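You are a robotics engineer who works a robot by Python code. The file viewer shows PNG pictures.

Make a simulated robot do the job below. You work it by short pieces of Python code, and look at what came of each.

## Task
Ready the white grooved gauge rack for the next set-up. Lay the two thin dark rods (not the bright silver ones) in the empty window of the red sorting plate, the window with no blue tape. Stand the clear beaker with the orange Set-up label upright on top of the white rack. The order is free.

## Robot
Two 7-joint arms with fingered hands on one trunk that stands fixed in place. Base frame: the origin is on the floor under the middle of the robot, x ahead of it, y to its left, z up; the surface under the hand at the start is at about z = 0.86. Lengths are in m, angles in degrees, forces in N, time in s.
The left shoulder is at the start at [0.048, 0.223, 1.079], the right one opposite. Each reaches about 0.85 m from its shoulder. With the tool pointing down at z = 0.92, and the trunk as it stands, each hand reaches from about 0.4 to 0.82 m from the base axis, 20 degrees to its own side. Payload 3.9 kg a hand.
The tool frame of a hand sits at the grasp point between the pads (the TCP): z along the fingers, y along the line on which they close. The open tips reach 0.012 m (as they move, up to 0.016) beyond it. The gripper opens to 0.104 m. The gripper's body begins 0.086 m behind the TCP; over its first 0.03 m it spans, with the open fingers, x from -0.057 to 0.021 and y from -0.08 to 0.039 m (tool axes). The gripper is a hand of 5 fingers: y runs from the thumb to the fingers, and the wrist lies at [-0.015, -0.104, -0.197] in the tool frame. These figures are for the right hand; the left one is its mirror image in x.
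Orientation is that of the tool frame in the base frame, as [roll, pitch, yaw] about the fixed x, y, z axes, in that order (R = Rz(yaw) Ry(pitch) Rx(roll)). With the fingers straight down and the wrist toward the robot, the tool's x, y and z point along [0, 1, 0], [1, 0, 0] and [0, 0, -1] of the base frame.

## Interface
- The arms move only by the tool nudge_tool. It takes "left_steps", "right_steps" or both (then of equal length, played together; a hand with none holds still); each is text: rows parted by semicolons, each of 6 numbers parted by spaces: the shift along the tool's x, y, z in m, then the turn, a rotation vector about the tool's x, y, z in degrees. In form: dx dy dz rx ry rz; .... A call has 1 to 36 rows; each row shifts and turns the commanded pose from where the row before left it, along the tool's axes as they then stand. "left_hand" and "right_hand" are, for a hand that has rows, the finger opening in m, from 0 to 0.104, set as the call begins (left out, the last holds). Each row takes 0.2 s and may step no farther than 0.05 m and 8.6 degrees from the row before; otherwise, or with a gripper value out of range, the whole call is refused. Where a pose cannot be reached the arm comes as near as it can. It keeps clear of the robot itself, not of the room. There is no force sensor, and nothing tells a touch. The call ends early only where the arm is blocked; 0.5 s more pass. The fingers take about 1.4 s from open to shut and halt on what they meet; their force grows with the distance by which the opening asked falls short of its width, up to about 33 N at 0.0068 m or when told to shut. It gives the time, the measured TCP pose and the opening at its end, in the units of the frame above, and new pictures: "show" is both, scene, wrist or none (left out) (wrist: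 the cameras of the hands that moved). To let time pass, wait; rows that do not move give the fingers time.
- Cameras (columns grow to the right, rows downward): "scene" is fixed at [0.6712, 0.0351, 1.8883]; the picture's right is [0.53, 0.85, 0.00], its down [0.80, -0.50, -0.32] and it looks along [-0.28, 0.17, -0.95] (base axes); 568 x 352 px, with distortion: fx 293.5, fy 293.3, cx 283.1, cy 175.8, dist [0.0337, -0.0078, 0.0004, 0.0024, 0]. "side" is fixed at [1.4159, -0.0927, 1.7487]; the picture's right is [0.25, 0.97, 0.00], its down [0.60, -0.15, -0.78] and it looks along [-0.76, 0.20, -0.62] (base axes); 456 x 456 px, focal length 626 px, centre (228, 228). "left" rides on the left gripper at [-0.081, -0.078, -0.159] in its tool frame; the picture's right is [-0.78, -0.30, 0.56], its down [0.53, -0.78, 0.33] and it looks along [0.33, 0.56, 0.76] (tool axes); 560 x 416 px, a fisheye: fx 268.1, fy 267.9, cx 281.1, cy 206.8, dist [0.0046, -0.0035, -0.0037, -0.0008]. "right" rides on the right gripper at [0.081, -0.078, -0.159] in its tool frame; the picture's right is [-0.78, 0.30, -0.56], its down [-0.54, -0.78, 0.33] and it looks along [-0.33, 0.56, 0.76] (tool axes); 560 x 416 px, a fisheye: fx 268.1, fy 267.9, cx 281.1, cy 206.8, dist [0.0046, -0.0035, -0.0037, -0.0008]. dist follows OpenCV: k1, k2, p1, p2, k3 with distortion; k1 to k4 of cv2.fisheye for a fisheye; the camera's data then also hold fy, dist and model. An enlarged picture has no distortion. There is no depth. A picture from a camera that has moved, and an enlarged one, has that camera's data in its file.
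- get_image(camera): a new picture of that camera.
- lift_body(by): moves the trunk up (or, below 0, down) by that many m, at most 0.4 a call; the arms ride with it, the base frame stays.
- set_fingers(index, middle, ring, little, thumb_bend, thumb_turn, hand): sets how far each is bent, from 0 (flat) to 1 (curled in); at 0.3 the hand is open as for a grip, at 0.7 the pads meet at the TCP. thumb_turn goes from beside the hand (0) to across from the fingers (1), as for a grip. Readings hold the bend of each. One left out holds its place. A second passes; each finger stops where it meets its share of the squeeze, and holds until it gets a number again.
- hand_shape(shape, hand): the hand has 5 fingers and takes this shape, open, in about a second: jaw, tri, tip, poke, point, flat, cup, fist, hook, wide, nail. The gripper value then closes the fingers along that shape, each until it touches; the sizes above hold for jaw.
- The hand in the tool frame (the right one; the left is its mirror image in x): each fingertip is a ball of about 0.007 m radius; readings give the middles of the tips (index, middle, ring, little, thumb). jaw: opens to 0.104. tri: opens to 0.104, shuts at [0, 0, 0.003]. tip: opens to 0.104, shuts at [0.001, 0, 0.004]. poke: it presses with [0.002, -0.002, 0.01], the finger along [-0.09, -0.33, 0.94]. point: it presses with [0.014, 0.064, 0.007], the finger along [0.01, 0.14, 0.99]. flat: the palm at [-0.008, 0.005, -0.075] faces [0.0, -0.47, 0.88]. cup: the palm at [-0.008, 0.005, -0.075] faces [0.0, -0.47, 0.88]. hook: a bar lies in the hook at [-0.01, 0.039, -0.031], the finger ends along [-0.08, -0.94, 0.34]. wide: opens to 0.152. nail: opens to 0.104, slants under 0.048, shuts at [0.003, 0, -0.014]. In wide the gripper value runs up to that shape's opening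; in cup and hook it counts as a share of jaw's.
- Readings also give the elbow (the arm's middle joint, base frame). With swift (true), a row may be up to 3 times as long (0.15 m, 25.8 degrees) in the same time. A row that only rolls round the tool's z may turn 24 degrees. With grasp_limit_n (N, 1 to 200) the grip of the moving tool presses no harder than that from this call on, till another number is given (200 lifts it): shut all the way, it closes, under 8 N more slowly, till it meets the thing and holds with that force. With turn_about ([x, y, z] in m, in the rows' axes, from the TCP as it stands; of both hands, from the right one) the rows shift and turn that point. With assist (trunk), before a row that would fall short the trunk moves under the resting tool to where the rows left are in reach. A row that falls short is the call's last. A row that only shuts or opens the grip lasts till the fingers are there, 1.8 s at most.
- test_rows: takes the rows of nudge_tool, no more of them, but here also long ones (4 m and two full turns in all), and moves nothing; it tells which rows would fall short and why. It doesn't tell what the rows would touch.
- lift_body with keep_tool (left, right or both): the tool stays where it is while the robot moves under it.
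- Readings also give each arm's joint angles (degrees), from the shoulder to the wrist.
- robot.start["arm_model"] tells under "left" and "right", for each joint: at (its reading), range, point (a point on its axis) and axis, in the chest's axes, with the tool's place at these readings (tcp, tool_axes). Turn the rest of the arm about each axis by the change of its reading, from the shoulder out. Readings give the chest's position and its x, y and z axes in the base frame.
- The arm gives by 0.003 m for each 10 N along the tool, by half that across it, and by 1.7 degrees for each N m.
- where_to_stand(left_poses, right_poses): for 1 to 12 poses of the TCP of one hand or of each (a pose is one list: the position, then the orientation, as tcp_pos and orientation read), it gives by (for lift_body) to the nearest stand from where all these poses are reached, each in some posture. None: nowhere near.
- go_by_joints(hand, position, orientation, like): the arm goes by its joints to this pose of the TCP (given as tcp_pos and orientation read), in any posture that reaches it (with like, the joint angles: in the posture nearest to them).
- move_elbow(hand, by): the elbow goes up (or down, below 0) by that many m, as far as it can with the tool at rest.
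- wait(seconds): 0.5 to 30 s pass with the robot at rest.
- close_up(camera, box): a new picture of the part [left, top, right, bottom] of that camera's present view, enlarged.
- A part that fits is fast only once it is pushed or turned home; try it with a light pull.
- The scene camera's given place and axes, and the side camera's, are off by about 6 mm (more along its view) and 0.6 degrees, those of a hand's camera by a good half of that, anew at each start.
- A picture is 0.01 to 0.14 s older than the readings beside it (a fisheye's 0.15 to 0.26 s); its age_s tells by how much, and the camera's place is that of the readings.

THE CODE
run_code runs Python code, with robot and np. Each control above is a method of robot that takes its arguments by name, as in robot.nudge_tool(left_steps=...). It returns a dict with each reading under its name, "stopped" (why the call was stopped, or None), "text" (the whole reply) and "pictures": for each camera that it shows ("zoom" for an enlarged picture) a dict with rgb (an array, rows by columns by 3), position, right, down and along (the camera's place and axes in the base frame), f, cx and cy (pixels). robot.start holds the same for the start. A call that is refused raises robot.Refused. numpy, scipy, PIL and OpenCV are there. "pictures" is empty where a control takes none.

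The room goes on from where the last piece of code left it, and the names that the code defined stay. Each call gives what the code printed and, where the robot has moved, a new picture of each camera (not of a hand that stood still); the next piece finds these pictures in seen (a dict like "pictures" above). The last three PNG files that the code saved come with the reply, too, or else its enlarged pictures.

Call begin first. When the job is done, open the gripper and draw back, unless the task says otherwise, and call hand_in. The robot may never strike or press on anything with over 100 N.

Request:
begin()

```text
The code runs in /workdir/runs/start0.
clock: 0.0
left_tcp_pos: [0.3654, 0.4801, 1.117]
left_orientation: [-180.0, 0.1, 90.0]
left_width: 0.1034
left_shape: jaw
left_bend: [0.3, 0.3, 0.3, 0.3, 0.3, 0.97]
left_fingertips: [[-0.006, 0.0577, 0.0032], [0.0109, 0.0591, 0.0044], [0.0286, 0.0605, 0.0], [0.0436, 0.0567, -0.0196], [0.0, -0.06, 0.0021]]
left_joint angles: [48.3, 99.4, -0.9, 104.3, 99.8, -90.5, 13.9]
left_elbow: [0.0304, 0.5446, 1.1315]
right_tcp_pos: [0.3676, 0.0275, 1.1544]
right_orientation: [-179.9, 0.1, 90.0]
right_width: 0.1037
right_shape: jaw
right_bend: [0.3, 0.3, 0.3, 0.3, 0.3, 0.97]
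right_fingertips: [[0.0059, 0.0574, 0.003], [-0.011, 0.0589, 0.0041], [-0.0282, 0.0593, 0.0004], [-0.0424, 0.057, -0.0188], [0.0004, -0.0591, 0.0016]]
right_joint angles: [145.0, 15.6, -85.3, 104.3, -78.3, 94.6, -90.3]
right_elbow: [0.2612, -0.2911, 1.3177]
trunk travel left (down, up): [-0.2, 0.191]
chest position: [0.0083, 0.0026, 1.0823]
chest axes: [[0.9913, 0.0001, -0.1315], [-0.0004, 1.0, -0.0021], [0.1315, 0.0022, 0.9913]]
at 0 s; pictures: scene, right, left, side
```

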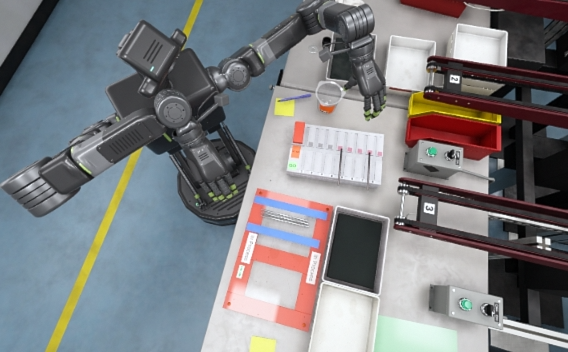

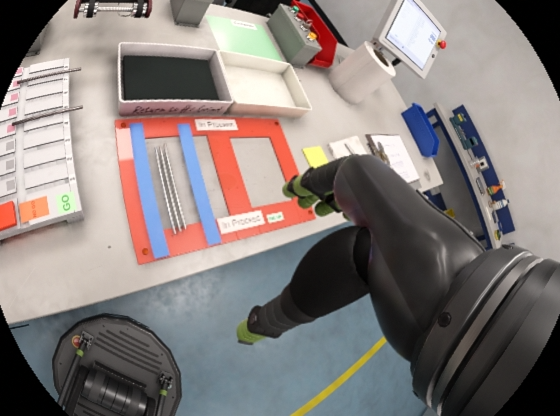

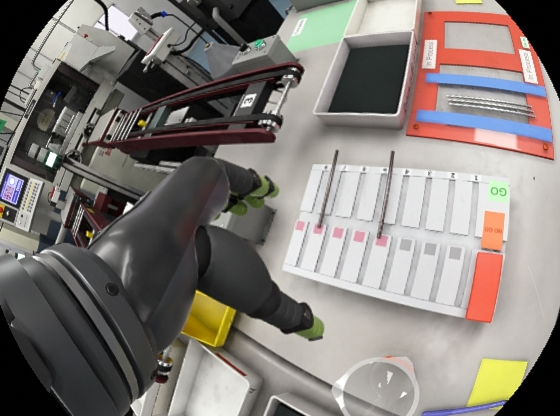

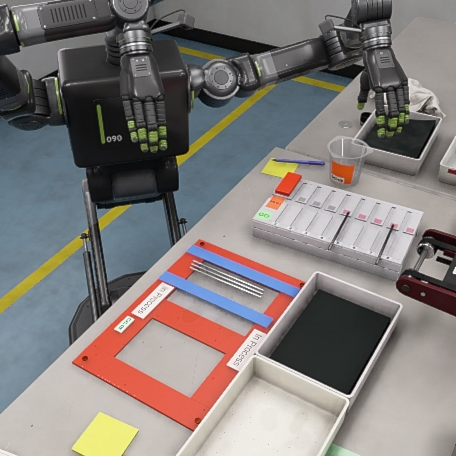

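```python
import json
print(robot.start.keys())
for k,v in robot.start.items():
    if k not in ('pictures','text'): print(k, v)
for k,p in robot.start['pictures'].items():
    print(k, {a:(b if a!='rgb' else b.shape) for a,b in p.items()})
r=robot.close_up(camera='side', box=[240,120,440,300])
r=robot.close_up(camera='scene', box=[260,70,410,200])
r=robot.close_up(camera='left', box=[270,130,520,340])
```

```text
dict_keys(['stopped', 'text', 'clock', 'left_tcp_pos', 'left_orientation', 'left_width', 'left_shape', 'left_bend', 'left_fingertips', 'left_joint angles', 'left_elbow', 'right_tcp_pos', 'right_orientation', 'right_width', 'right_shape', 'right_bend', 'right_fingertips', 'right_joint angles', 'right_elbow', 'trunk travel left (down, up)', 'chest position', 'chest axes', 'pictures', 'arm_model'])
stopped None
clock 0.0
left_tcp_pos [0.3654, 0.4801, 1.117]
left_orientation [-180.0, 0.1, 90.0]
left_width 0.1034
left_shape jaw
left_bend [0.3, 0.3, 0.3, 0.3, 0.3, 0.97]
left_fingertips [[-0.006, 0.0577, 0.0032], [0.0109, 0.0591, 0.0044], [0.0286, 0.0605, 0.0], [0.0436, 0.0567, -0.0196], [0.0, -0.06, 0.0021]]
left_joint angles [48.3, 99.4, -0.9, 104.3, 99.8, -90.5, 13.9]
left_elbow [0.0304, 0.5446, 1.1315]
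right_tcp_pos [0.3676, 0.0275, 1.1544]
right_orientation [-179.9, 0.1, 90.0]
right_width 0.1037
right_shape jaw
right_bend [0.3, 0.3, 0.3, 0.3, 0.3, 0.97]
right_fingertips [[0.0059, 0.0574, 0.003], [-0.011, 0.0589, 0.0041], [-0.0282, 0.0593, 0.0004], [-0.0424, 0.057, -0.0188], [0.0004, -0.0591, 0.0016]]
right_joint angles [145.0, 15.6, -85.3, 104.3, -78.3, 94.6, -90.3]
right_elbow [0.2612, -0.2911, 1.3177]
trunk travel left (down, up) [-0.2, 0.191]
chest position [0.0083, 0.0026, 1.0823]
chest axes [[0.9913, 0.0001, -0.1315], [-0.0004, 1.0, -0.0021], [0.1315, 0.0022, 0.9913]]
arm_model {'left': {'at': [48.33, 99.44, -0.92, 104.32, 99.79, -90.48, 13.94], 'range': [[-66.0, 170.0], [-23.0, 147.0], [-147.0, 147.0], [2.0, 144.0], [-164.0, 164.0], [-115.0, 115.0], [-172.0, 172.0]], 'point': [[0.0396, 0.1512, 0.0009], [0.0396, 0.2207, 0.0011], [0.0275, 0.3177, 0.012], [0.0129, 0.5438, 0.0522], [0.0802, 0.5395, 0.1244], [0.2212, 0.4896, 0.2655], [0.2598, 0.4897, 0.2263]], 'axis': [[0.0003, -1.0, -0.0021], [0.6647, -0.0014, 0.7471], [0.1229, -0.9862, -0.1112], [0.7262, 0.1657, -0.6672], [-0.6858, 0.2427, -0.6861], [-0.1711, -0.9701, -0.1721], [-0.7016, -0.0027, 0.7125]], 'slides': [False, False, False, False, False, False, False], 'tcp': [0.3507, 0.4752, 0.0836], 'tool_axes': [[-0.0006, 1.0, 0.0032], [0.9913, 0.0002, 0.1315], [0.1315, 0.0032, -0.9913]]}, 'right': {'at': [145.03, 15.59, -85.33, 104.29, -78.32, 94.59, -90.34], 'range': [[-66.0, 170.0], [-23.0, 147.0], [-147.0, 147.0], [2.0, 144.0], [-164.0, 164.0], [-115.0, 115.0], [-172.0, 172.0]], 'point': [[0.0397, -0.1559, 0.0003], [0.0397, -0.2254, 0.0001], [0.0939, -0.2519, 0.0776], [0.2222, -0.2947, 0.2639], [0.2283, -0.1988, 0.2868], [0.2175, 0.0061, 0.3002], [0.2561, 0.0063, 0.2611]], 'axis': [[0.0003, -1.0, -0.0021], [0.8196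, 0.0015, -0.5729], [0.5519, -0.2702, 0.7889], [-0.8294, -0.0798, 0.5529], [-0.0524, 0.9965, 0.0652], [-0.7125, 0.0084, -0.7016], [0.7016, 0.0032, -0.7125]], 'slides': [False, False, False, False, False, False, False], 'tcp': [0.347, 0.0219, 0.1185], 'tool_axes': [[-0.0005, 1.0, 0.004], [0.9913, 0.0, 0.1316], [0.1316, 0.004, -0.9913]]}}
scene {'position': array([0.6712, 0.0351, 1.8883]), 'right': array([0.5281, 0.8492, 0.    ]), 'down': array([ 0.8034, -0.4996, -0.3241]), 'along': array([-0.2752,  0.1711, -0.946 ]), 'f': 293.5, 'cx': 283.1, 'cy': 175.8, 'fy': 293.3, 'dist': array([ 0.0337, -0.0078,  0.0004,  0.0024,  0.    ]), 'model': 'radial', 'age_s': 0.077, 'rgb': (352, 568, 3)}
right {'position': array([0.2896, 0.1076, 1.313 ]), 'right': array([ 0.2964, -0.776 ,  0.5569]), 'down': array([-0.7771, -0.5349, -0.3317]), 'along': array([ 0.5552, -0.3345, -0.7615]), 'f': 268.1, 'cx': 281.1, 'cy': 206.8, 'fy': 267.9, 'dist': array([ 0.0046, -0.0035, -0.0037, -0.0008]), 'model': 'fisheye', 'age_s': 0.192, 'rgb': (416, 560, 3)}
left {'position': array([0.2888, 0.399 , 1.2767]), 'right': array([-0.2955, -0.7769, -0.556 ]), 'down': array([-0.7774,  0.5337, -0.3327]), 'along': array([ 0.5552,  0.3339, -0.7617]), 'f': 268.1, 'cx': 281.1, 'cy': 206.8, 'fy': 267.9, 'dist': array([ 0.0046, -0.0035, -0.0037, -0.0008]), 'model': 'fisheye', 'age_s': 0.187, 'rgb': (416, 560, 3)}
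side {'position': array([ 1.4159, -0.0927,  1.7487]), 'right': array([0.2493, 0.9684, 0.    ]), 'down': array([ 0.6007, -0.1546, -0.7844]), 'along': array([-0.7596,  0.1955, -0.6203]), 'f': 626.4, 'cx': 228.0, 'cy': 228.0, 'age_s': 0.059, 'rgb': (456, 456, 3)}
at 0 s; pictures: 002_zoom.png, 003_zoom.png, 004_zoom.png
```

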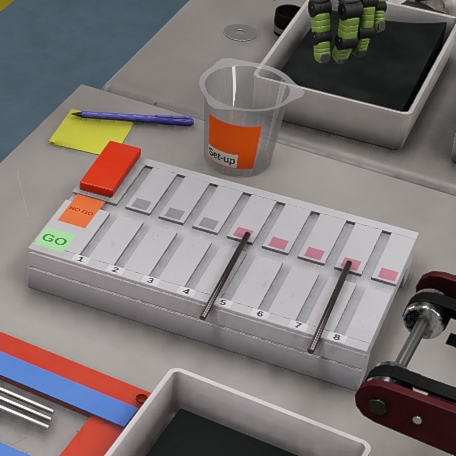

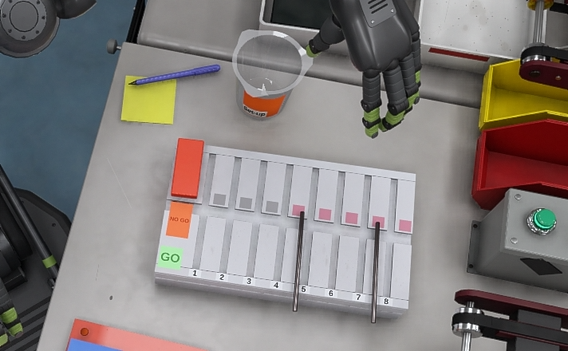

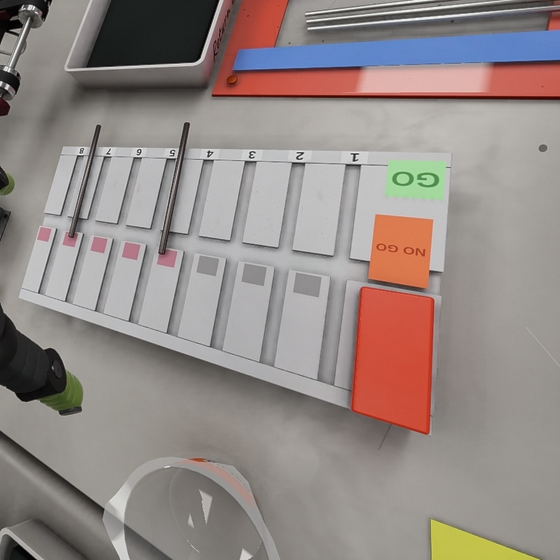

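```python
import cv2
from PIL import Image
from scipy.spatial.transform import Rotation as Rot
def ray(p,u,v):
    f=p['f']; fy=p.get('fy',f)
    K=np.array([[f,0,p['cx']],[0,fy,p['cy']],[0,0,1.]])
    pt=np.array([[[u,v]]],float)
    m=p.get('model')
    if m=='fisheye':
        x,y=cv2.fisheye.undistortPoints(pt,K,np.array(p['dist'],float))[0,0]
    elif m=='radial':
        x,y=cv2.undistortPoints(pt,K,np.array(p['dist'],float))[0,0]
    else:
        x,y=(u-p['cx'])/f,(v-p['cy'])/fy
    d=x*np.array(p['right'])+y*np.array(p['down'])+np.array(p['along'])
    return np.array(p['position'],float), d/np.linalg.norm(d)
def onz(p,u,v,z):
    o,d=ray(p,u,v); return o+d*(z-o[2])/d[2]
def proj(p,X):
    X=np.atleast_2d(np.array(X,float))-np.array(p['position'])
    c=np.stack([X@np.array(p['right']),X@np.array(p['down']),X@np.array(p['along'])],1)
    f=p['f']; fy=p.get('fy',f)
    K=np.array([[f,0,p['cx']],[0,fy,p['cy']],[0,0,1.]])
    m=p.get('model')
    if m=='fisheye':
        return cv2.fisheye.projectPoints(c[None],np.zeros(3),np.zeros(3),K,np.array(p['dist'],float))[0][0]
    elif m=='radial':
        return cv2.projectPoints(c,np.zeros(3),np.zeros(3),K,np.array(p['dist'],float))[0][:,0]
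    return np.stack([c[:,0]/c[:,2]*f+p['cx'],c[:,1]/c[:,2]*fy+p['cy']],1)
def tri(*obs):
    A=np.zeros((3,3));b=np.zeros(3);rs=[]
    for p,u,v in obs:
        o,d=ray(p,u,v);M=np.eye(3)-np.outer(d,d);A+=M;b+=M@o;rs.append((o,M))
    X=np.linalg.solve(A,b)
    return X,[round(float(np.linalg.norm(M@(X-o))),4) for o,M in rs]
np.set_printoptions(precision=4,suppress=True)
def zoom(cam,box):
    return robot.close_up(camera=cam,box=[int(b) for b in box])['pictures']['zoom']
Zs=zoom('side',[325,195,405,275])
Zc=zoom('scene',[315,130,395,190])
Zl=zoom('left',[300,140,410,250])
for z in (Zs,Zc,Zl): print({a:(b if a!='rgb' else b.shape) for a,b in z.items()})
```

```text
{'position': array([ 1.4159, -0.0927,  1.7487]), 'right': array([0.2493, 0.9684, 0.    ]), 'down': array([ 0.6007, -0.1546, -0.7844]), 'along': array([-0.7596,  0.1955, -0.6203]), 'f': 3570.6, 'cx': -552.9, 'cy': 188.1, 'age_s': 0.059, 'rgb': (456, 456, 3)}
{'position': array([0.6712, 0.0351, 1.8883]), 'right': array([0.5281, 0.8492, 0.    ]), 'down': array([ 0.8034, -0.4996, -0.3241]), 'along': array([-0.2752,  0.1711, -0.946 ]), 'f': 1717.3, 'cx': -134.0, 'cy': 267.7, 'age_s': 0.077, 'rgb': (351, 568, 3)}
{'position': array([0.2888, 0.399 , 1.2767]), 'right': array([-0.2955, -0.7769, -0.556 ]), 'down': array([-0.7774,  0.5337, -0.3327]), 'along': array([ 0.5552,  0.3339, -0.7617]), 'f': 1209.5, 'cx': -85.6, 'cy': 340.5, 'age_s': 0.187, 'rgb': (560, 560, 3)}
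at 0 s; pictures: 005_zoom.png, 006_zoom.png, 007_zoom.png
```

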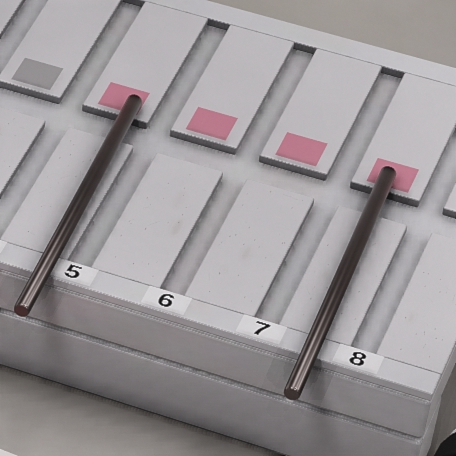

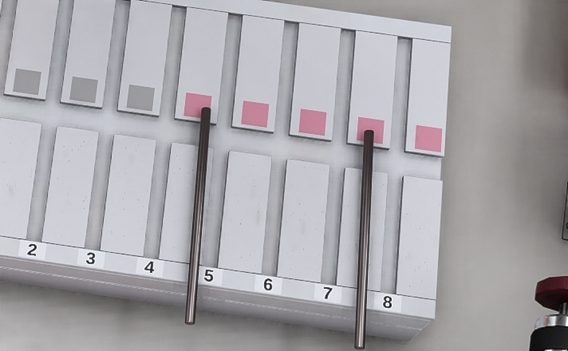

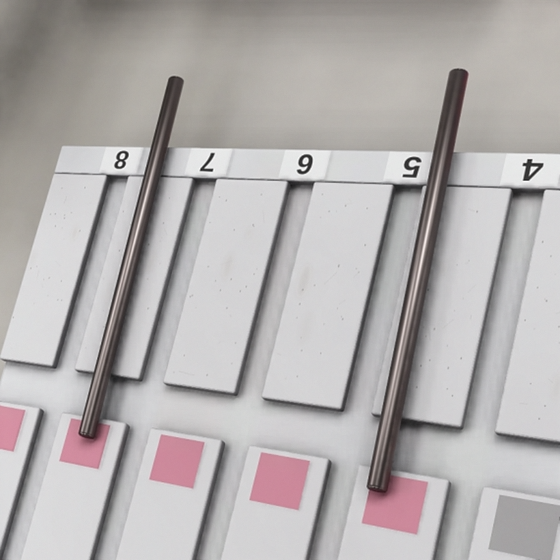

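```python
print('A far',tri((Zs,135,99),(Zc,206,110),(Zl,377,486)))
print('A near',tri((Zs,22,310),(Zc,190,321),(Zl,458,73)))
print('B far',tri((Zs,388,171),(Zc,369,133),(Zl,87,433)))
print('B near',tri((Zs,292,394),(Zc,359,345),(Zl,176,80)))
for n,a,b,c in [('5',(73,271),(209,275),(411,167)),('6',(166,300),(268,284),(305,164)),('7',(262,328),(328,293),(208,162)),('8',(358,359),(387,302),(122,160)),('pink5',(124,97),(198,105),(395,502)),('pink6',(213,122),(255,113),(279,478)),('pink7',(301,148),(313,122),(175,460))]:
    print(n,tri((Zs,*a),(Zc,*b),(Zl,*c)), tri((Zs,*a),(Zc,*b)))
Zs2=zoom('side',[60,230,320,456])
Zr2=zoom('right',[100,100,340,280])
Zc2=zoom('scene',[210,180,350,340])
```

```text
A far (array([0.4128, 0.4386, 0.9203]), [0.0014, 0.0032, 0.0043])
A near (array([0.5177, 0.3517, 0.9183]), [0.0009, 0.0038, 0.004])
B far (array([0.478 , 0.5135, 0.9191]), [0.0012, 0.0044, 0.0055])
B near (array([0.5828, 0.4265, 0.9176]), [0.0011, 0.0048, 0.0051])
5 (array([0.4996, 0.3789, 0.9159]), [0.0006, 0.0037, 0.004]) (array([0.5002, 0.3808, 0.916 ]), [0.0017, 0.0017])
6 (array([0.5229, 0.4052, 0.9155]), [0.0008, 0.004, 0.0045]) (array([0.5233, 0.4076, 0.9154]), [0.0018, 0.0018])
7 (array([0.5462, 0.432 , 0.9155]), [0.0008, 0.0042, 0.0049]) (array([0.5468, 0.4344, 0.9159]), [0.0018, 0.0018])
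8 (array([0.5695, 0.4583, 0.9147]), [0.0009, 0.0045, 0.0053]) (array([0.5697, 0.4611, 0.9148]), [0.0019, 0.0019])
pink5 (array([0.407 , 0.437 , 0.9177]), [0.0014, 0.0036, 0.0044]) (array([0.4063, 0.4401, 0.916 ]), [0.0013, 0.0013])
pink6 (array([0.4304, 0.4634, 0.9177]), [0.0017, 0.0038, 0.0049]) (array([0.4292, 0.4672, 0.9155]), [0.0012, 0.0012])
pink7 (array([0.4536, 0.4901, 0.9169]), [0.001, 0.0041, 0.0048]) (array([0.453 , 0.4933, 0.9158]), [0.0017, 0.0017])
at 0 s; pictures: 008_zoom.png, 009_zoom.png, 010_zoom.png
```

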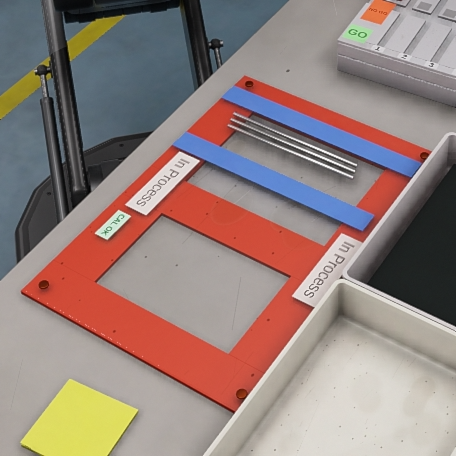

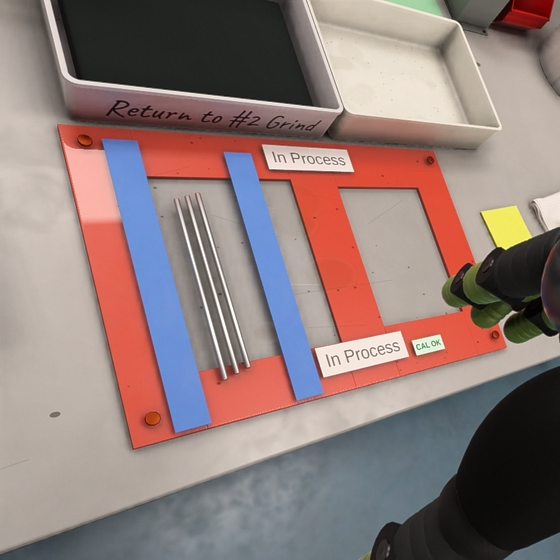

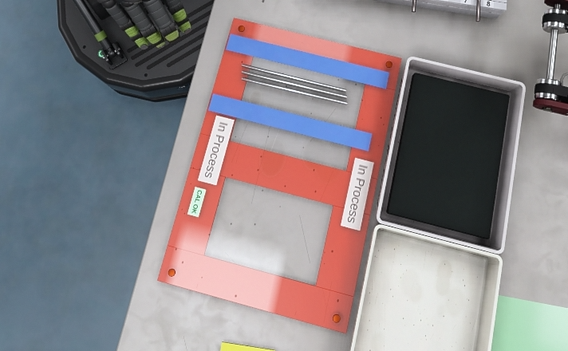

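```python
W={}
for n,a,b,c in [('w1',(161,213),(225,177),(383,326)),('w2',(291,276),(332,206),(338,186)),('w3',(229,353),(317,286),(417,188)),('w4',(95,282),(205,254),(463,312))]:
    W[n]=tri((Zs2,*a),(Zc2,*b),(Zr2,*c)); print(n,W[n], tri((Zs2,*a),(Zc2,*b)))
for n,a,b,c in [('s1',(249,84),(241,29),(152,418)),('s2',(424,156),(389,64),(85,141)),('s3',(241,395),(336,318),(430,160)),('s4',(44,285),(172,272),(495,335))]:
    print(n,tri((Zs2,*a),(Zc2,*b),(Zr2,*c)), tri((Zs2,*a),(Zc2,*b)))
for a,b in [('w1','w2'),('w2','w3'),('w3','w4'),('w4','w1')]:
    d=W[b][0]-W[a][0]; print(a,b,np.linalg.norm(d),np.degrees(np.arctan2(d[1],d[0])))
Zs3=zoom('side',[310,125,386,201])
Zc3=zoom('scene',[300,72,365,122])
Zl3=zoom('left',[320,330,440,416])
```

```text
w1 (array([ 0.5717, -0.0253,  0.8689]), [0.0013, 0.0043, 0.0033]) (array([ 0.5745, -0.024 ,  0.8732]), [0.0022, 0.0022])
w2 (array([0.6926, 0.0896, 0.8687]), [0.0011, 0.0034, 0.0033]) (array([0.6943, 0.0907, 0.8723]), [0.0015, 0.0015])
w3 (array([0.7708, 0.0098, 0.8681]), [0.0024, 0.0062, 0.0045]) (array([0.7735, 0.0114, 0.8745]), [0.0034, 0.0034])
w4 (array([ 0.6498, -0.106 ,  0.8691]), [0.0007, 0.0059, 0.0053]) (array([ 0.6522, -0.1034,  0.8718]), [0.003, 0.003])
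s1 (array([0.3866, 0.1126, 0.8743]), [0.0016, 0.0036, 0.0044]) (array([0.3901, 0.114 , 0.8784]), [0.001, 0.001])
s2 (array([0.561 , 0.2818, 0.8713]), [0.0015, 0.0047, 0.0047]) (array([0.5625, 0.283 , 0.8751]), [0.0024, 0.0024])
s3 (array([0.821 , 0.0111, 0.8721]), [0.002, 0.0047, 0.0029]) (array([0.8222, 0.0123, 0.8751]), [0.0031, 0.0031])
s4 (array([ 0.6456, -0.1562,  0.874 ]), [0.0012, 0.005, 0.0039]) (array([ 0.6483, -0.1541,  0.8777]), [0.0026, 0.0026])
w1 w2 0.1668616182376417 43.55152325303434
w2 w3 0.11174846506669793 -45.59797080743889
w3 w4 0.16747835767768557 -136.26717256055798
w4 w1 0.11226938478169755 134.0849733028654
at 0 s; pictures: 011_zoom.png, 012_zoom.png, 013_zoom.png
```

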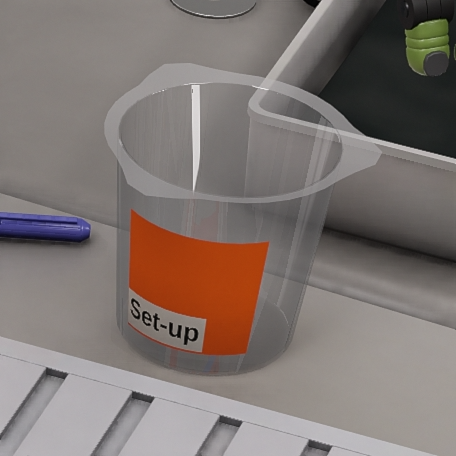

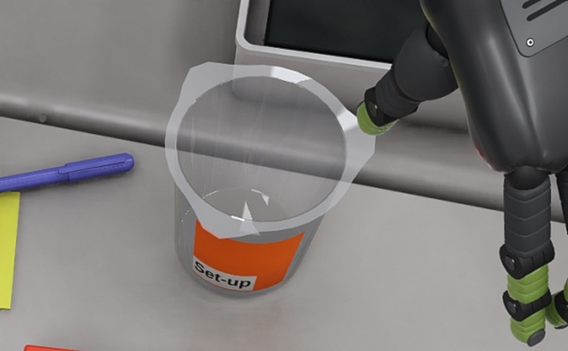

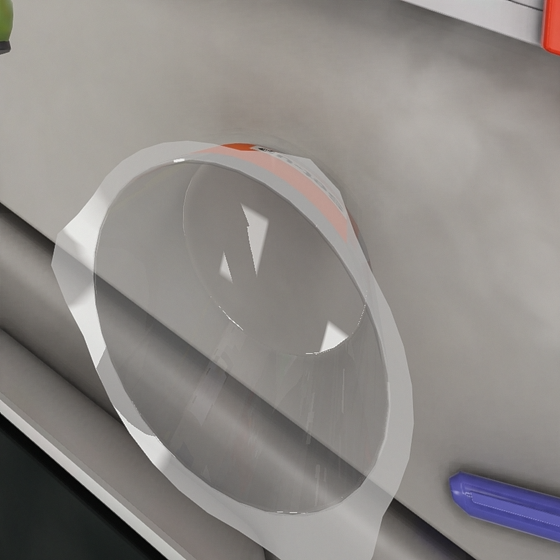

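```python
from scipy.optimize import least_squares
def fitcirc(obs,x0,zfix=None):
    def res(x):
        z=x[2] if zfix is None else zfix
        out=[]
        for p,pts in obs:
            for u,v in pts:
                X=onz(p,u,v,z); out.append(np.hypot(X[0]-x[0],X[1]-x[1])-x[3])
        return out
    s=least_squares(res,x0); return s.x,np.abs(s.fun).max()
rimS=[(119,135),(130,108),(160,90),(200,83),(250,86),(300,102),(330,125),(342,152),(330,175),(290,194),(240,198),(180,189),(140,168)]
rimC=[(177,145),(190,108),(225,83),(265,77),(305,90),(335,120),(346,155),(335,190),(300,215),(260,221),(215,208),(186,180)]
rimL=[(180,160),(125,183),(98,240),(98,320),(130,405),(200,480),(290,513),(355,495),(386,430),(380,350),(340,265),(280,195),(230,168)]
print(fitcirc([(Zs3,rimS),(Zc3,rimC),(Zl3,rimL)],[0.25,0.5,0.97,0.04]))
print(fitcirc([(Zs3,rimS),(Zc3,rimC)],[0.25,0.5,0.97,0.04]))
print(fitcirc([(Zs3,rimS),(Zl3,rimL)],[0.25,0.5,0.97,0.04]))
baseS=[(118,325),(135,352),(170,369),(215,376),(260,369),(288,348)]
baseC=[(176,245),(190,275),(215,291),(245,296),(275,289),(297,270)]
baseL=[(183,215),(200,280),(245,332),(315,354),(350,338),(365,305)]
print(fitcirc([(Zs3,baseS),(Zc3,baseC),(Zl3,baseL)],[0.25,0.5,0.87,0.03]))
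print(fitcirc([(Zs3,baseS),(Zc3,baseC)],[0.25,0.5,0.87,0.03]))
print('spouts',tri((Zs3,382,154),(Zc3,375,147),(Zl3,55,250)),tri((Zs3,135,190),(Zc3,210,233),(Zl3,326,165)),tri((Zs3,178,65),(Zc3,200,65)))
Zs4=zoom('side',[245,160,430,290])
Zc4=zoom('scene',[275,112,395,192])
```

```text
(array([0.2196, 0.5142, 0.9596, 0.0443]), np.float64(0.005182650419138991))
(array([0.2153, 0.5187, 0.9559, 0.0447]), np.float64(0.001033401803597199))
(array([0.2215, 0.5122, 0.9606, 0.0441]), np.float64(0.0038989208346764254))
(array([0.2178, 0.5159, 0.8646, 0.0332]), np.float64(0.0038822312627793606))
(array([0.2142, 0.5202, 0.8635, 0.0361]), np.float64(0.0015841871880979547))
spouts (array([0.2506, 0.5643, 0.9621]), [0.0034, 0.0027, 0.0057]) (array([0.2504, 0.4602, 0.9642]), [0.0026, 0.0038, 0.004]) (array([0.1555, 0.5206, 0.9568]), [0.0002, 0.0002])
at 0 s; pictures: 014_zoom.png, 015_zoom.png
```

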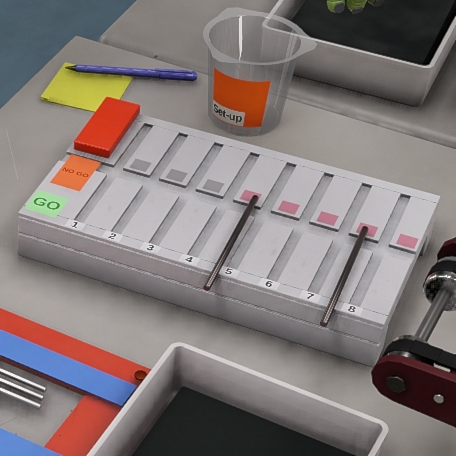

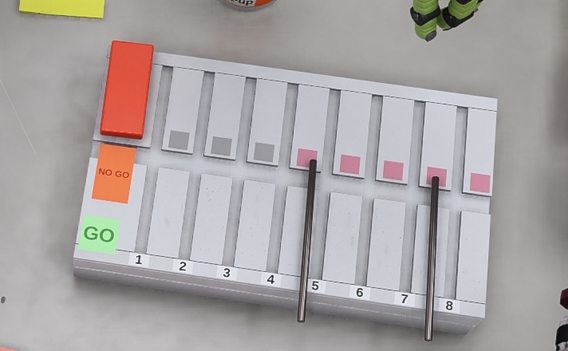

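```python
for n,a,b in [('near-left',(18,214),(75,256)),('near-right',(388,326),(486,316)),('far-right',(440,194),(498,98)),('red far',(107,97),(112,41)),('red near',(109,151),(142,136))]:
    print(n,tri((Zs4,*a),(Zc4,*b)))
S=robot.start['pictures']
print('conv label3',tri((S['scene'],429,208),(S['left'],247,101)))
print('conv end1',tri((S['scene'],400,181),(S['left'],276,139)))
print('conv end2',tri((S['scene'],395,226),(S['left'],304,66),(S['side'],398,283)))
print('tray corner',tri((Zs2,343,279),(Zc2,377,226)))
def RM(o): return Rot.from_euler('xyz',o,degrees=True)
def down(yaw): return RM([180,0,yaw])
last={'r':robot.start}
def pose(h,r=None):
    r=r or last['r']; return np.array(r[h+'_tcp_pos']),RM(r[h+'_orientation'])
def mkrows(p0,R0,way,step=0.03,ang=6):
    rows=[]
    for p1,R1 in way:
        p1=np.array(p1,float); R1=R0 if R1 is None else R1
        rv=(R0.inv()*R1).as_rotvec()
        n=max(1,int(np.ceil(max(np.linalg.norm(p1-p0)/step,np.degrees(np.linalg.norm(rv))/ang))))
        for i in range(n):
            Ri=R0*Rot.from_rotvec(rv*i/n)
            rows.append(np.r_[Ri.inv().apply((p1-p0)/n),np.degrees(rv/n)])
        p0,R0=p1,R1
    return rows
def txt(rows): return '; '.join(' '.join('%.5f'%x for x in r) for r in rows)
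def test(h,way,step=0.05,ang=8.5):
    p0,R0=pose(h); rows=mkrows(p0,R0,way,step*0.99,ang)
    r=robot.test_rows(**{h+'_steps':txt(rows)}); print(len(rows),r['text']); return r
def rep(r,h):
    print(r['clock'],'stopped',r['stopped'],'pos',r[h+'_tcp_pos'],'ori',r[h+'_orientation'],'w',r[h+'_width'],'J',r[h+'_joint angles'],'elb',r[h+'_elbow'])
def move(h,way,step=0.03,ang=6,**kw):
    p0,R0=pose(h); rows=mkrows(p0,R0,way,step,ang)
    while rows:
        r=robot.nudge_tool(**{h+'_steps':txt(rows[:36])},**kw); rows=rows[36:]; last['r']=r; rep(r,h)
        if r['stopped']: print(r['text']); break
    return r
test('left',[([0.465,0.395,1.03],down(140.4)),([0.465,0.395,0.92],None),([0.465,0.395,1.0],None),([0.671,-0.008,1.0],down(44)),([0.671,-0.008,0.87],None)])
test('left',[([0.53,0.47,1.03],down(140.4)),([0.53,0.47,0.92],None),([0.53,0.47,1.0],None),([0.671,-0.008,1.0],down(44)),([0.671,-0.008,0.87],None)])
```

```text
near-left (array([0.3775, 0.2315, 0.9141]), [0.002, 0.002])
near-right (array([0.5918, 0.4828, 0.9106]), [0.0016, 0.0016])
far-right (array([0.4462, 0.6066, 0.9165]), [0.0019, 0.0019])
red far (array([0.2343, 0.3604, 0.9254]), [0.0001, 0.0001])
red near (array([0.3216, 0.3331, 0.9261]), [0.0004, 0.0004])
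conv label3 (array([0.7344, 0.5065, 1.0139]), [0.004, 0.004])
conv end1 (array([0.6209, 0.4968, 0.991 ]), [0.007, 0.007])
conv end2 (array([0.7241, 0.386 , 1.0047]), [0.008, 0.0096, 0.0022])
tray corner (array([0.749 , 0.128 , 0.9192]), [0.0006, 0.0006])
26 left hand would fall short: row 20, 21, 22, 23, 26 (row 20: joint 1, 2 at its end (1 is at the shoulder); short by 0.022 m and 4.0 degrees; another posture of the arm reaches the last pose; with assist the robot looks for a place from which the rows are in reach)
left fingertips at the last pose, as now bent (base frame): [[0.709, -0.055, 0.868], [0.722, -0.043, 0.867], [0.735, -0.032, 0.871], [0.743, -0.02, 0.89], [0.632, 0.034, 0.869]]
26 left hand would fall short: row 20, 21, 22, 23, 26 (row 20: joint 1, 2 at its end (1 is at the shoulder); short by 0.022 m and 4.0 degrees; another posture of the arm reaches the last pose; with assist the robot looks for a place from which the rows are in reach)
left fingertips at the last pose, as now bent (base frame): [[0.709, -0.055, 0.867], [0.722, -0.044, 0.867], [0.735, -0.032, 0.871], [0.744, -0.02, 0.89], [0.632, 0.034, 0.869]]
at 0 s; pictures: scene, side
```

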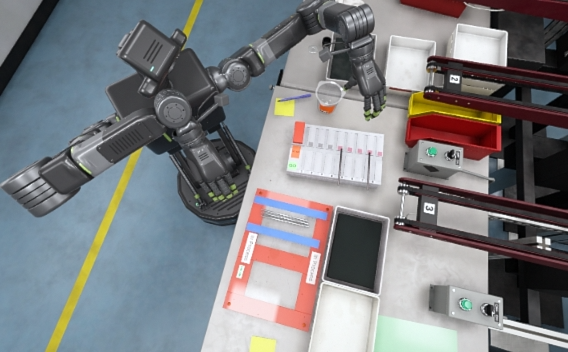

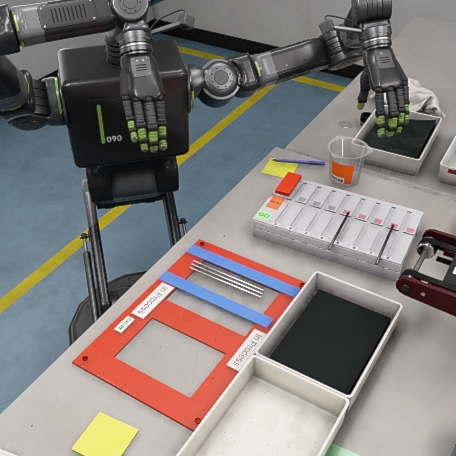

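```python
AM=robot.start['arm_model']
def fk(h,q,r=None,full=False):
    r=r or last['r']; m=AM[h]
    R=np.eye(3);t=np.zeros(3);pts=[]
    for i in range(7):
        a=np.array(m['axis'][i]);a=a/np.linalg.norm(a);p=np.array(m['point'][i])
        pts.append(R@p+t)
        Ri=Rot.from_rotvec(a*np.radians(q[i]-m['at'][i])).as_matrix()
        t=t+R@(p-Ri@p);R=R@Ri
    C=np.array(r['chest axes']).T;c=np.array(r['chest position'])
    P=C@(R@np.array(m['tcp'])+t)+c; RR=C@R@np.array(m['tool_axes']).T
    if full: return P,Rot.from_matrix(RR),[C@x+c for x in pts]
    return P,Rot.from_matrix(RR)
print(fk('left',robot.start['left_joint angles'],full=True))
def ik(h,p,R,q0,r=None,w=1e-4):
    lo,hi=np.array(AM[h]['range']).T
    q0=np.clip(q0,lo+1,hi-1)
    def res(q):
        P,RR=fk(h,q,r); return np.r_[P-p,0.3*(R.inv()*RR).as_rotvec(),w*np.radians(q-q0)]
    s=least_squares(res,q0,bounds=(lo,hi),max_nfev=60); return s.x,np.linalg.norm(s.fun[:6])
rng=np.random.default_rng(0)
def sols(h,p,R,n=25):
    lo,hi=np.array(AM[h]['range']).T;out=[]
    for i in range(n):
        q,e=ik(h,np.array(p),R,rng.uniform(lo,hi))
        if e<1e-3: out.append(q)
    out.sort(key=lambda q:q[0])
    for q in out: print(np.round(q),'elb',fk(h,q,full=True)[2][3])
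    return out
print('window');s=sols('left',[0.671,-0.008,0.87],down(44))
print('rodA');s=sols('left',[0.465,0.395,0.92],down(140.4))
print(robot.where_to_stand(left_poses=[[0.465,0.395,0.92,180,0,140.4],[0.53,0.47,0.92,180,0,140.4],[0.671,-0.008,0.868,180,0,44]])['text'])
```

```text
(array([0.3668, 0.478 , 1.1179]), Rotation.from_matrix(array([[ 0.0003,  1.    , -0.0005],
                            [ 1.    , -0.0003,  0.0007],
                            [ 0.0007, -0.0005, -1.    ]])), [array([0.0476, 0.1538, 1.0777]), array([0.0476, 0.2233, 1.0777]), array([0.0371, 0.3203, 1.0899]), array([0.0279, 0.5466, 1.1311]), array([0.1041, 0.5424, 1.1938]), array([0.2625, 0.4929, 1.3152]), array([0.2956, 0.4929, 1.2713])])
window
[ 72.  -6. -20.  54.  31. -81. -21.] elb [0.3479 0.1794 0.9527]
[ 76.   1. -38.  54.  47. -76. -14.] elb [0.3579 0.2169 0.9712]
[  77.    3.  -43.   54. -128.   73.  168.] elb [0.3605 0.2264 0.9789]
[ 80.   6. -52.  54.  59. -70. -10.] elb [0.3641 0.2393 0.9925]
[ 81.   6. -54.  54.  62. -69.  -9.] elb [0.3652 0.2433 0.9977]
[ 116.    3. -137.   54.  -32.   33.  159.] elb [0.3637 0.2255 1.1657]
[ 119.   -1. -147.   54.  -14.   31.  150.] elb [0.3592 0.2069 1.1794]
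rodA
[-66. 108.  79. 119.  60. -95.  95.] elb [0.1637 0.5288 1.1078]
[-19. 131.  15. 119.  75. -64. 108.] elb [0.164  0.4656 1.266 ]
[-18. 136.  10. 119.  77. -58. 109.] elb [0.1672 0.4471 1.2859]
[ -17.  140.    7.  119. -101.   54.  -70.] elb [0.1704 0.4305 1.3006]
[-16. 144.   4. 119.  80. -51. 111.] elb [0.1733 0.4165 1.3114]
[-16. 147.   2. 119. -99.  47. -68.] elb [0.1766 0.4013 1.3214]
[-16. 147.   2. 119.  81. -47. 112.] elb [0.1766 0.4013 1.3214]
[-16. 147.   2. 119.  81. -47. 112.] elb [0.1766 0.4013 1.3214]
[  57.   61.  -32.  119.   42. -115.   78.] elb [0.1851 0.5058 0.9828]
[ 64. -23.  41. 119. 122.  97. 162.] elb [0.3108 0.1075 0.9195]
[  79.   70.  -61.  119. -128.  105.  -92.] elb [0.1717 0.5256 1.0471]
[  82.   71.  -64.  119.   53. -104.   88.] elb [0.1707 0.5265 1.0532]
[100.  72. -85. 119.  57. -99.  92.] elb [0.1663 0.5292 1.0839]
[102.  72. -87. 119.  57. -98.  92.] elb [0.1658 0.5293 1.0879]
[ 136.   68. -128.  119.   64.  -87.   99.] elb [0.1604 0.5223 1.1526]
[ 140.   67. -133.  119. -115.   85.  -80.] elb [0.16   0.5198 1.1623]
[ 143.   66. -137.  119.   66.  -84.  100.] elb [0.1596 0.5169 1.1725]
[145. -23. 139. 119.  85.  19. 141.] elb [0.2672 0.1076 1.2923]
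[145. -23. 139. 119.  85.  19. 141.] elb [0.2672 0.1076 1.2923]
[146. -22. 140. 119. -96. -17. -38.] elb [0.2646 0.1141 1.2983]
by: -0.2
at 0 s; pictures: scene, side
```

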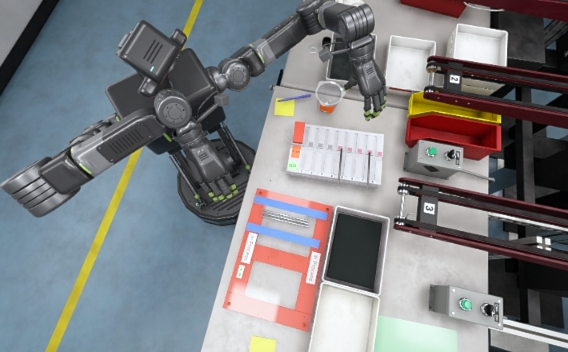

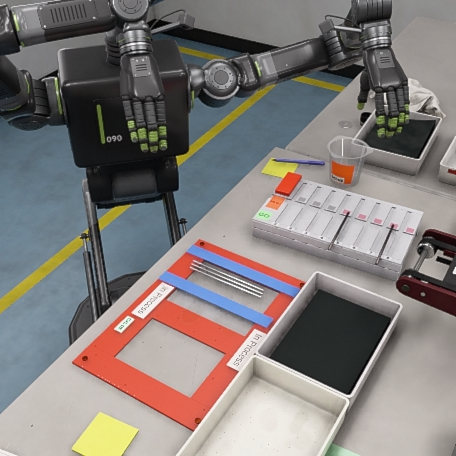

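```python
for P in [[0.465,0.395,0.92,180,0,140.4],[0.53,0.47,0.92,180,0,140.4],[0.671,-0.008,0.868,180,0,44],[0.671,-0.008,1.0,180,0,44],[0.217,0.516,0.93,180,0,140]]:
    print(P,robot.where_to_stand(left_poses=[P])['text'])
def track(h,q,way,n=8):
    p0,R0=fk(h,q)
    for p1,R1 in way:
        p1=np.array(p1);R1=R0 if R1 is None else R1;rv=(R0.inv()*R1).as_rotvec()
        for i in range(1,n+1):
            q,e=ik(h,p0+(p1-p0)*i/n,R0*Rot.from_rotvec(rv*i/n),q)
            if i%4==0: print(np.round(q),round(e,4),fk(h,q,full=True)[2][3])
        p0,R0=p1,R1
    return q
q=track('left',np.array([100,72,-85,119,57,-99,92.]),[([0.465,0.395,1.02],down(140.4)),([0.671,-0.008,1.0],down(44)),([0.671,-0.008,0.868],None)])
```

```text
[0.465, 0.395, 0.92, 180, 0, 140.4] by: 0.0
[0.53, 0.47, 0.92, 180, 0, 140.4] by: 0.0
[0.671, -0.008, 0.868, 180, 0, 44] by: -0.2
[0.671, -0.008, 1.0, 180, 0, 44] by: -0.1
[0.217, 0.516, 0.93, 180, 0, 140] by: 0.0
[ 105.   71.  -82.  117.   61. -105.   88.] 0.0 [0.1728 0.526  1.0976]
[ 111.   68.  -79.  113.   65. -110.   84.] 0.0 [0.1816 0.5209 1.1126]
[106.  44. -78. 100.  68. -86.  56.] 0.0 [0.2921 0.4384 1.1185]
[103.   8. -74.  48.  86. -70.  -6.] 0.0 [0.3727 0.2481 1.1149]
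[ 97.  10. -75.  53.  83. -64.  -5.] 0.0 [0.3737 0.2604 1.0774]
[ 91.  10. -77.  54.  81. -58.  -5.] 0.0 [0.3714 0.264  1.0428]
at 0 s; pictures: scene, side
```

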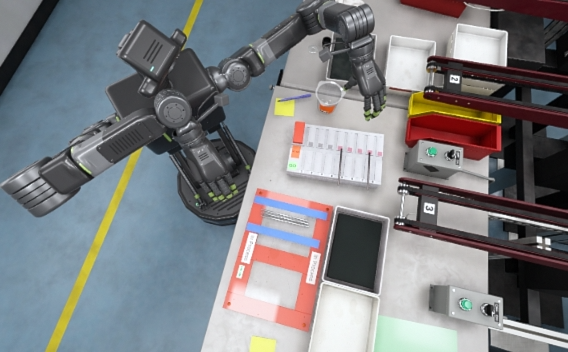

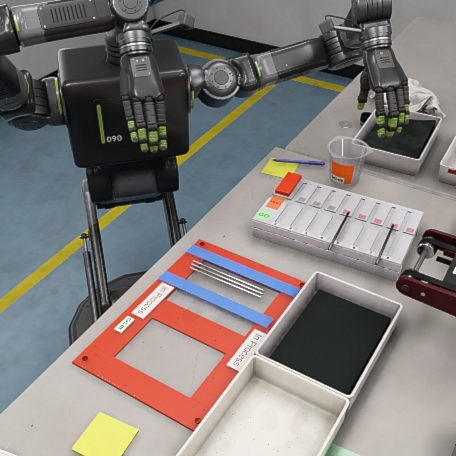

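```python
test('right',[([0.42,-0.30,1.13],down(110))])
test('right',[([0.45,-0.30,1.10],down(130))])
test('right',[([0.42,-0.30,1.13],down(90))])
```

```text
7 every row is in reach
right fingertips at the last pose, as now bent (base frame): [[0.473, -0.276, 1.127], [0.48, -0.292, 1.126], [0.485, -0.308, 1.13], [0.489, -0.323, 1.149], [0.365, -0.322, 1.128]]
7 right hand would fall short: row 7 (row 7: joint 7 at its end (1 is at the shoulder); short by 0.022 m and 3.0 degrees; another posture of the arm reaches the last pose; with assist the robot looks for a place from which the rows are in reach)
right fingertips at the last pose, as now bent (base frame): [[0.491, -0.26, 1.097], [0.503, -0.272, 1.096], [0.514, -0.285, 1.1], [0.522, -0.298, 1.119], [0.405, -0.34, 1.098]]
7 every row is in reach
right fingertips at the last pose, as now bent (base frame): [[0.478, -0.296, 1.127], [0.479, -0.313, 1.126], [0.479, -0.33, 1.13], [0.477, -0.345, 1.149], [0.361, -0.302, 1.128]]
at 0 s; pictures: scene, side
```

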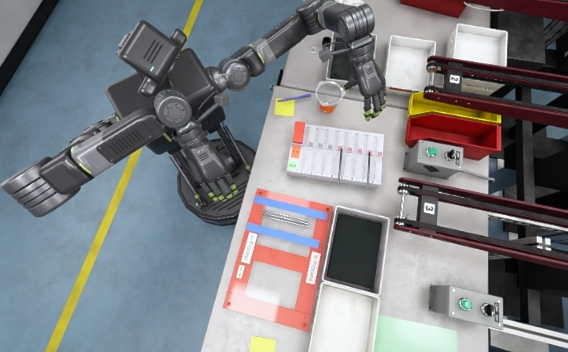

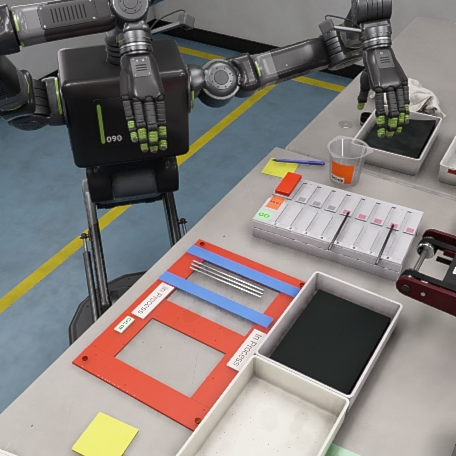

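```python
r=move('right',[([0.42,-0.30,1.13],down(110))])
print(r['chest position'],r['left_tcp_pos'])
for P in [[0.671,-0.008,0.868,180,0,44],[0.671,-0.008,1.0,180,0,44]]:
    print(P,robot.where_to_stand(left_poses=[P])['text'])
```

```text
3.0 stopped None pos [0.42, -0.3029, 1.1296] ori [-179.9, 0.0, 110.0] w 0.1037 J [130.1, 70.9, -79.5, 109.7, -78.8, 90.4, -156.6] elb [0.15, -0.5252, 1.1524]
[0.0075, 0.0002, 1.0849] [0.3683, 0.48, 1.1187]
[0.671, -0.008, 0.868, 180, 0, 44] by: -0.2
[0.671, -0.008, 1.0, 180, 0, 44] by: -0.1
at 3 s; pictures: scene, right, side
```

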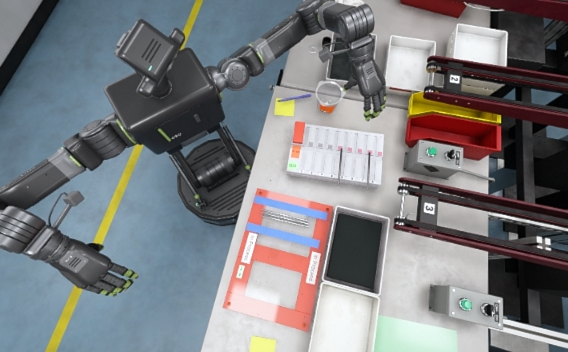

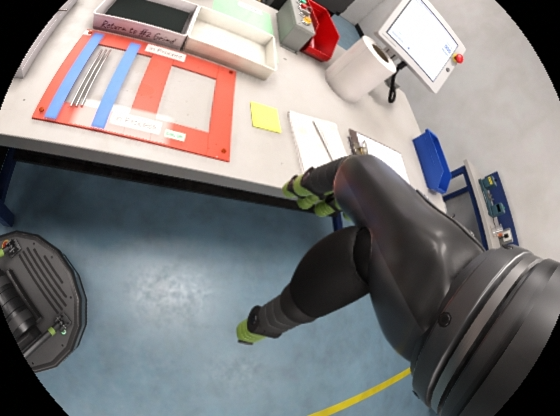

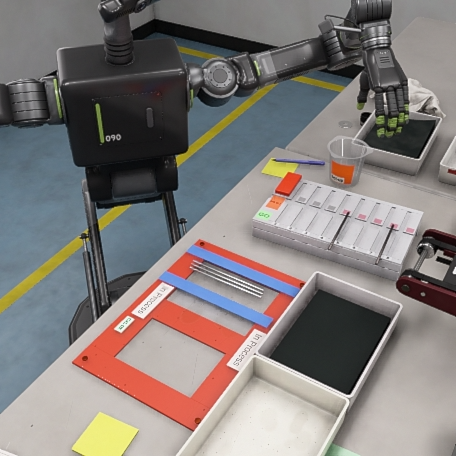

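```python
q0=np.array(last['r']['left_joint angles'])
q1,e=ik('left',np.array([0.45,0.39,1.06]),down(135),np.array([125,68,-100,113,68,-100,88.]));print(q1,e,fk('left',q1,full=True)[2][3])
for s in np.linspace(0,1,9):
    P,R,pts=fk('left',q0+(q1-q0)*s,full=True);print(P,np.round(R.as_euler('xyz',degrees=True)),pts[3])
```

```text
[ 131.4779   69.7113  -96.1023  113.52     73.1351 -105.8866   79.8988] 1.02426857108535e-08 [0.1576 0.5212 1.1534]
[0.3672 0.4766 1.1193] [180.  -0.  90.] [0.028  0.5445 1.1321]
[0.373  0.4728 1.0926] [-177.    5.   96.] [0.0385 0.5475 1.1123]
[0.3831 0.4618 1.0706] [-174.    7.  102.] [0.0544 0.5486 1.0976]
[0.3957 0.4461 1.0543] [-171.    9.  108.] [0.074  0.5479 1.0894]
[0.4092 0.4284 1.0441] [-170.    8.  113.] [0.0954 0.5454 1.0884]
[0.4221 0.4116 1.0398] [-169.    7.  118.] [0.1164 0.5413 1.0949]
[0.4337 0.3983 1.041 ] [-171.    4.  123.] [0.135  0.5358 1.1085]
[0.4432 0.3905 1.0477] [-174.    2.  128.] [0.1493 0.529  1.1285]
[0.45 0.39 1.06] [180.   0. 135.] [0.1576 0.5212 1.1534]
at 3 s; pictures: none, as the robot has not moved
```

```python
views=[('start',robot.start['pictures']['left'],pose('left',robot.start))]
r=robot.go_by_joints(hand='left',position=[0.45,0.39,1.06],orientation=[180,0,135],like=[float(x) for x in q1]); last['r']=r; rep(r,'left')
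r=robot.hand_shape(shape='nail',hand='left'); last['r']=r; print(r['left_fingertips'],r['left_width'],r['left_bend'])
test('left',[([0.465,0.395,1.03],down(140.4)),([0.465,0.395,0.92],None),([0.465,0.395,1.0],None),([0.671,-0.008,1.0],down(44)),([0.671,-0.008,0.868],None)])
```

```text
7.0 stopped None pos [0.4495, 0.3901, 1.0607] ori [180.0, -0.1, 135.0] w 0.1038 J [123.8, 69.5, -87.3, 113.9, 71.2, -108.7, 79.6] elb [0.1659, 0.5218, 1.1426]
[[-0.0017, 0.0585, 0.0034], [0.0103, -0.0037, -0.0459], [0.0263, -0.0072, -0.0519], [0.037, -0.0087, -0.0562], [0.0, -0.06, 0.0021]] 0.1033 [0.31, 0.92, 0.92, 0.92, 0.3, 0.97]
21 every row is in reach
left fingertips at the last pose, as now bent (base frame): [[0.71, -0.051, 0.866], [0.674, 0.0, 0.915], [0.684, 0.014, 0.92], [0.691, 0.024, 0.925], [0.629, 0.034, 0.867]]
at 8 s; pictures: scene, left, side
```

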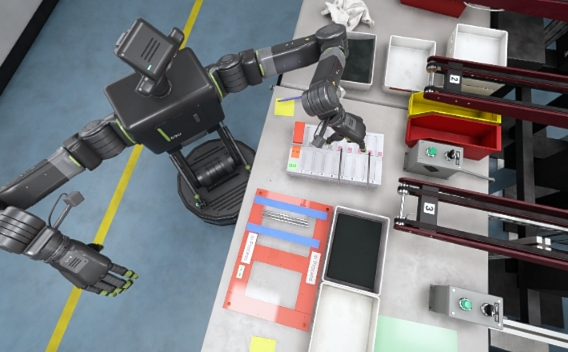

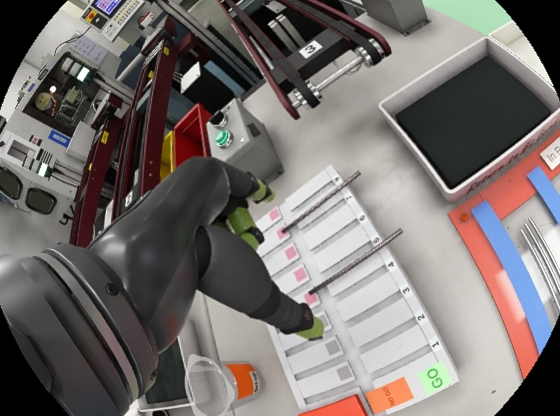

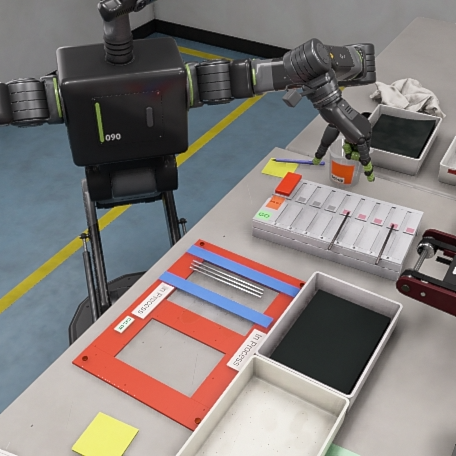

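```python
V1=zoom('left',[250,150,420,320]); P1=pose('left')
V1c=zoom('left',[250,10,410,130])
r=move('left',[([0.465,0.395,0.97],down(140.4))],left_hand=0.017)
r=robot.wait(seconds=0.8); last['r']=r; rep(r,'left'); print(r['left_fingertips'])
V2=zoom('left',[230,120,430,320]); P2=pose('left')
```

```text
9.2 stopped None pos [0.4633, 0.3946, 0.9694] ori [179.9, 0.0, 140.5] w 0.0296 J [116.1, 71.3, -95.1, 117.2, 63.7, -100.8, 90.3] elb [0.1666, 0.5252, 1.1188]
10.2 stopped None pos [0.4641, 0.394, 0.969] ori [-180.0, 0.3, 140.3] w 0.0169 J [116.0, 71.4, -95.0, 117.3, 63.7, -100.7, 90.4] elb [0.1666, 0.5252, 1.1188]
[[-0.0032, 0.0169, -0.0148], [0.0093, -0.0033, -0.0468], [0.0241, -0.007, -0.0557], [0.037, -0.0076, -0.0612], [-0.0037, -0.0161, -0.015]]
at 10 s; pictures: scene, left, side, 039_zoom.png, 040_zoom.png, 043_zoom.png
```

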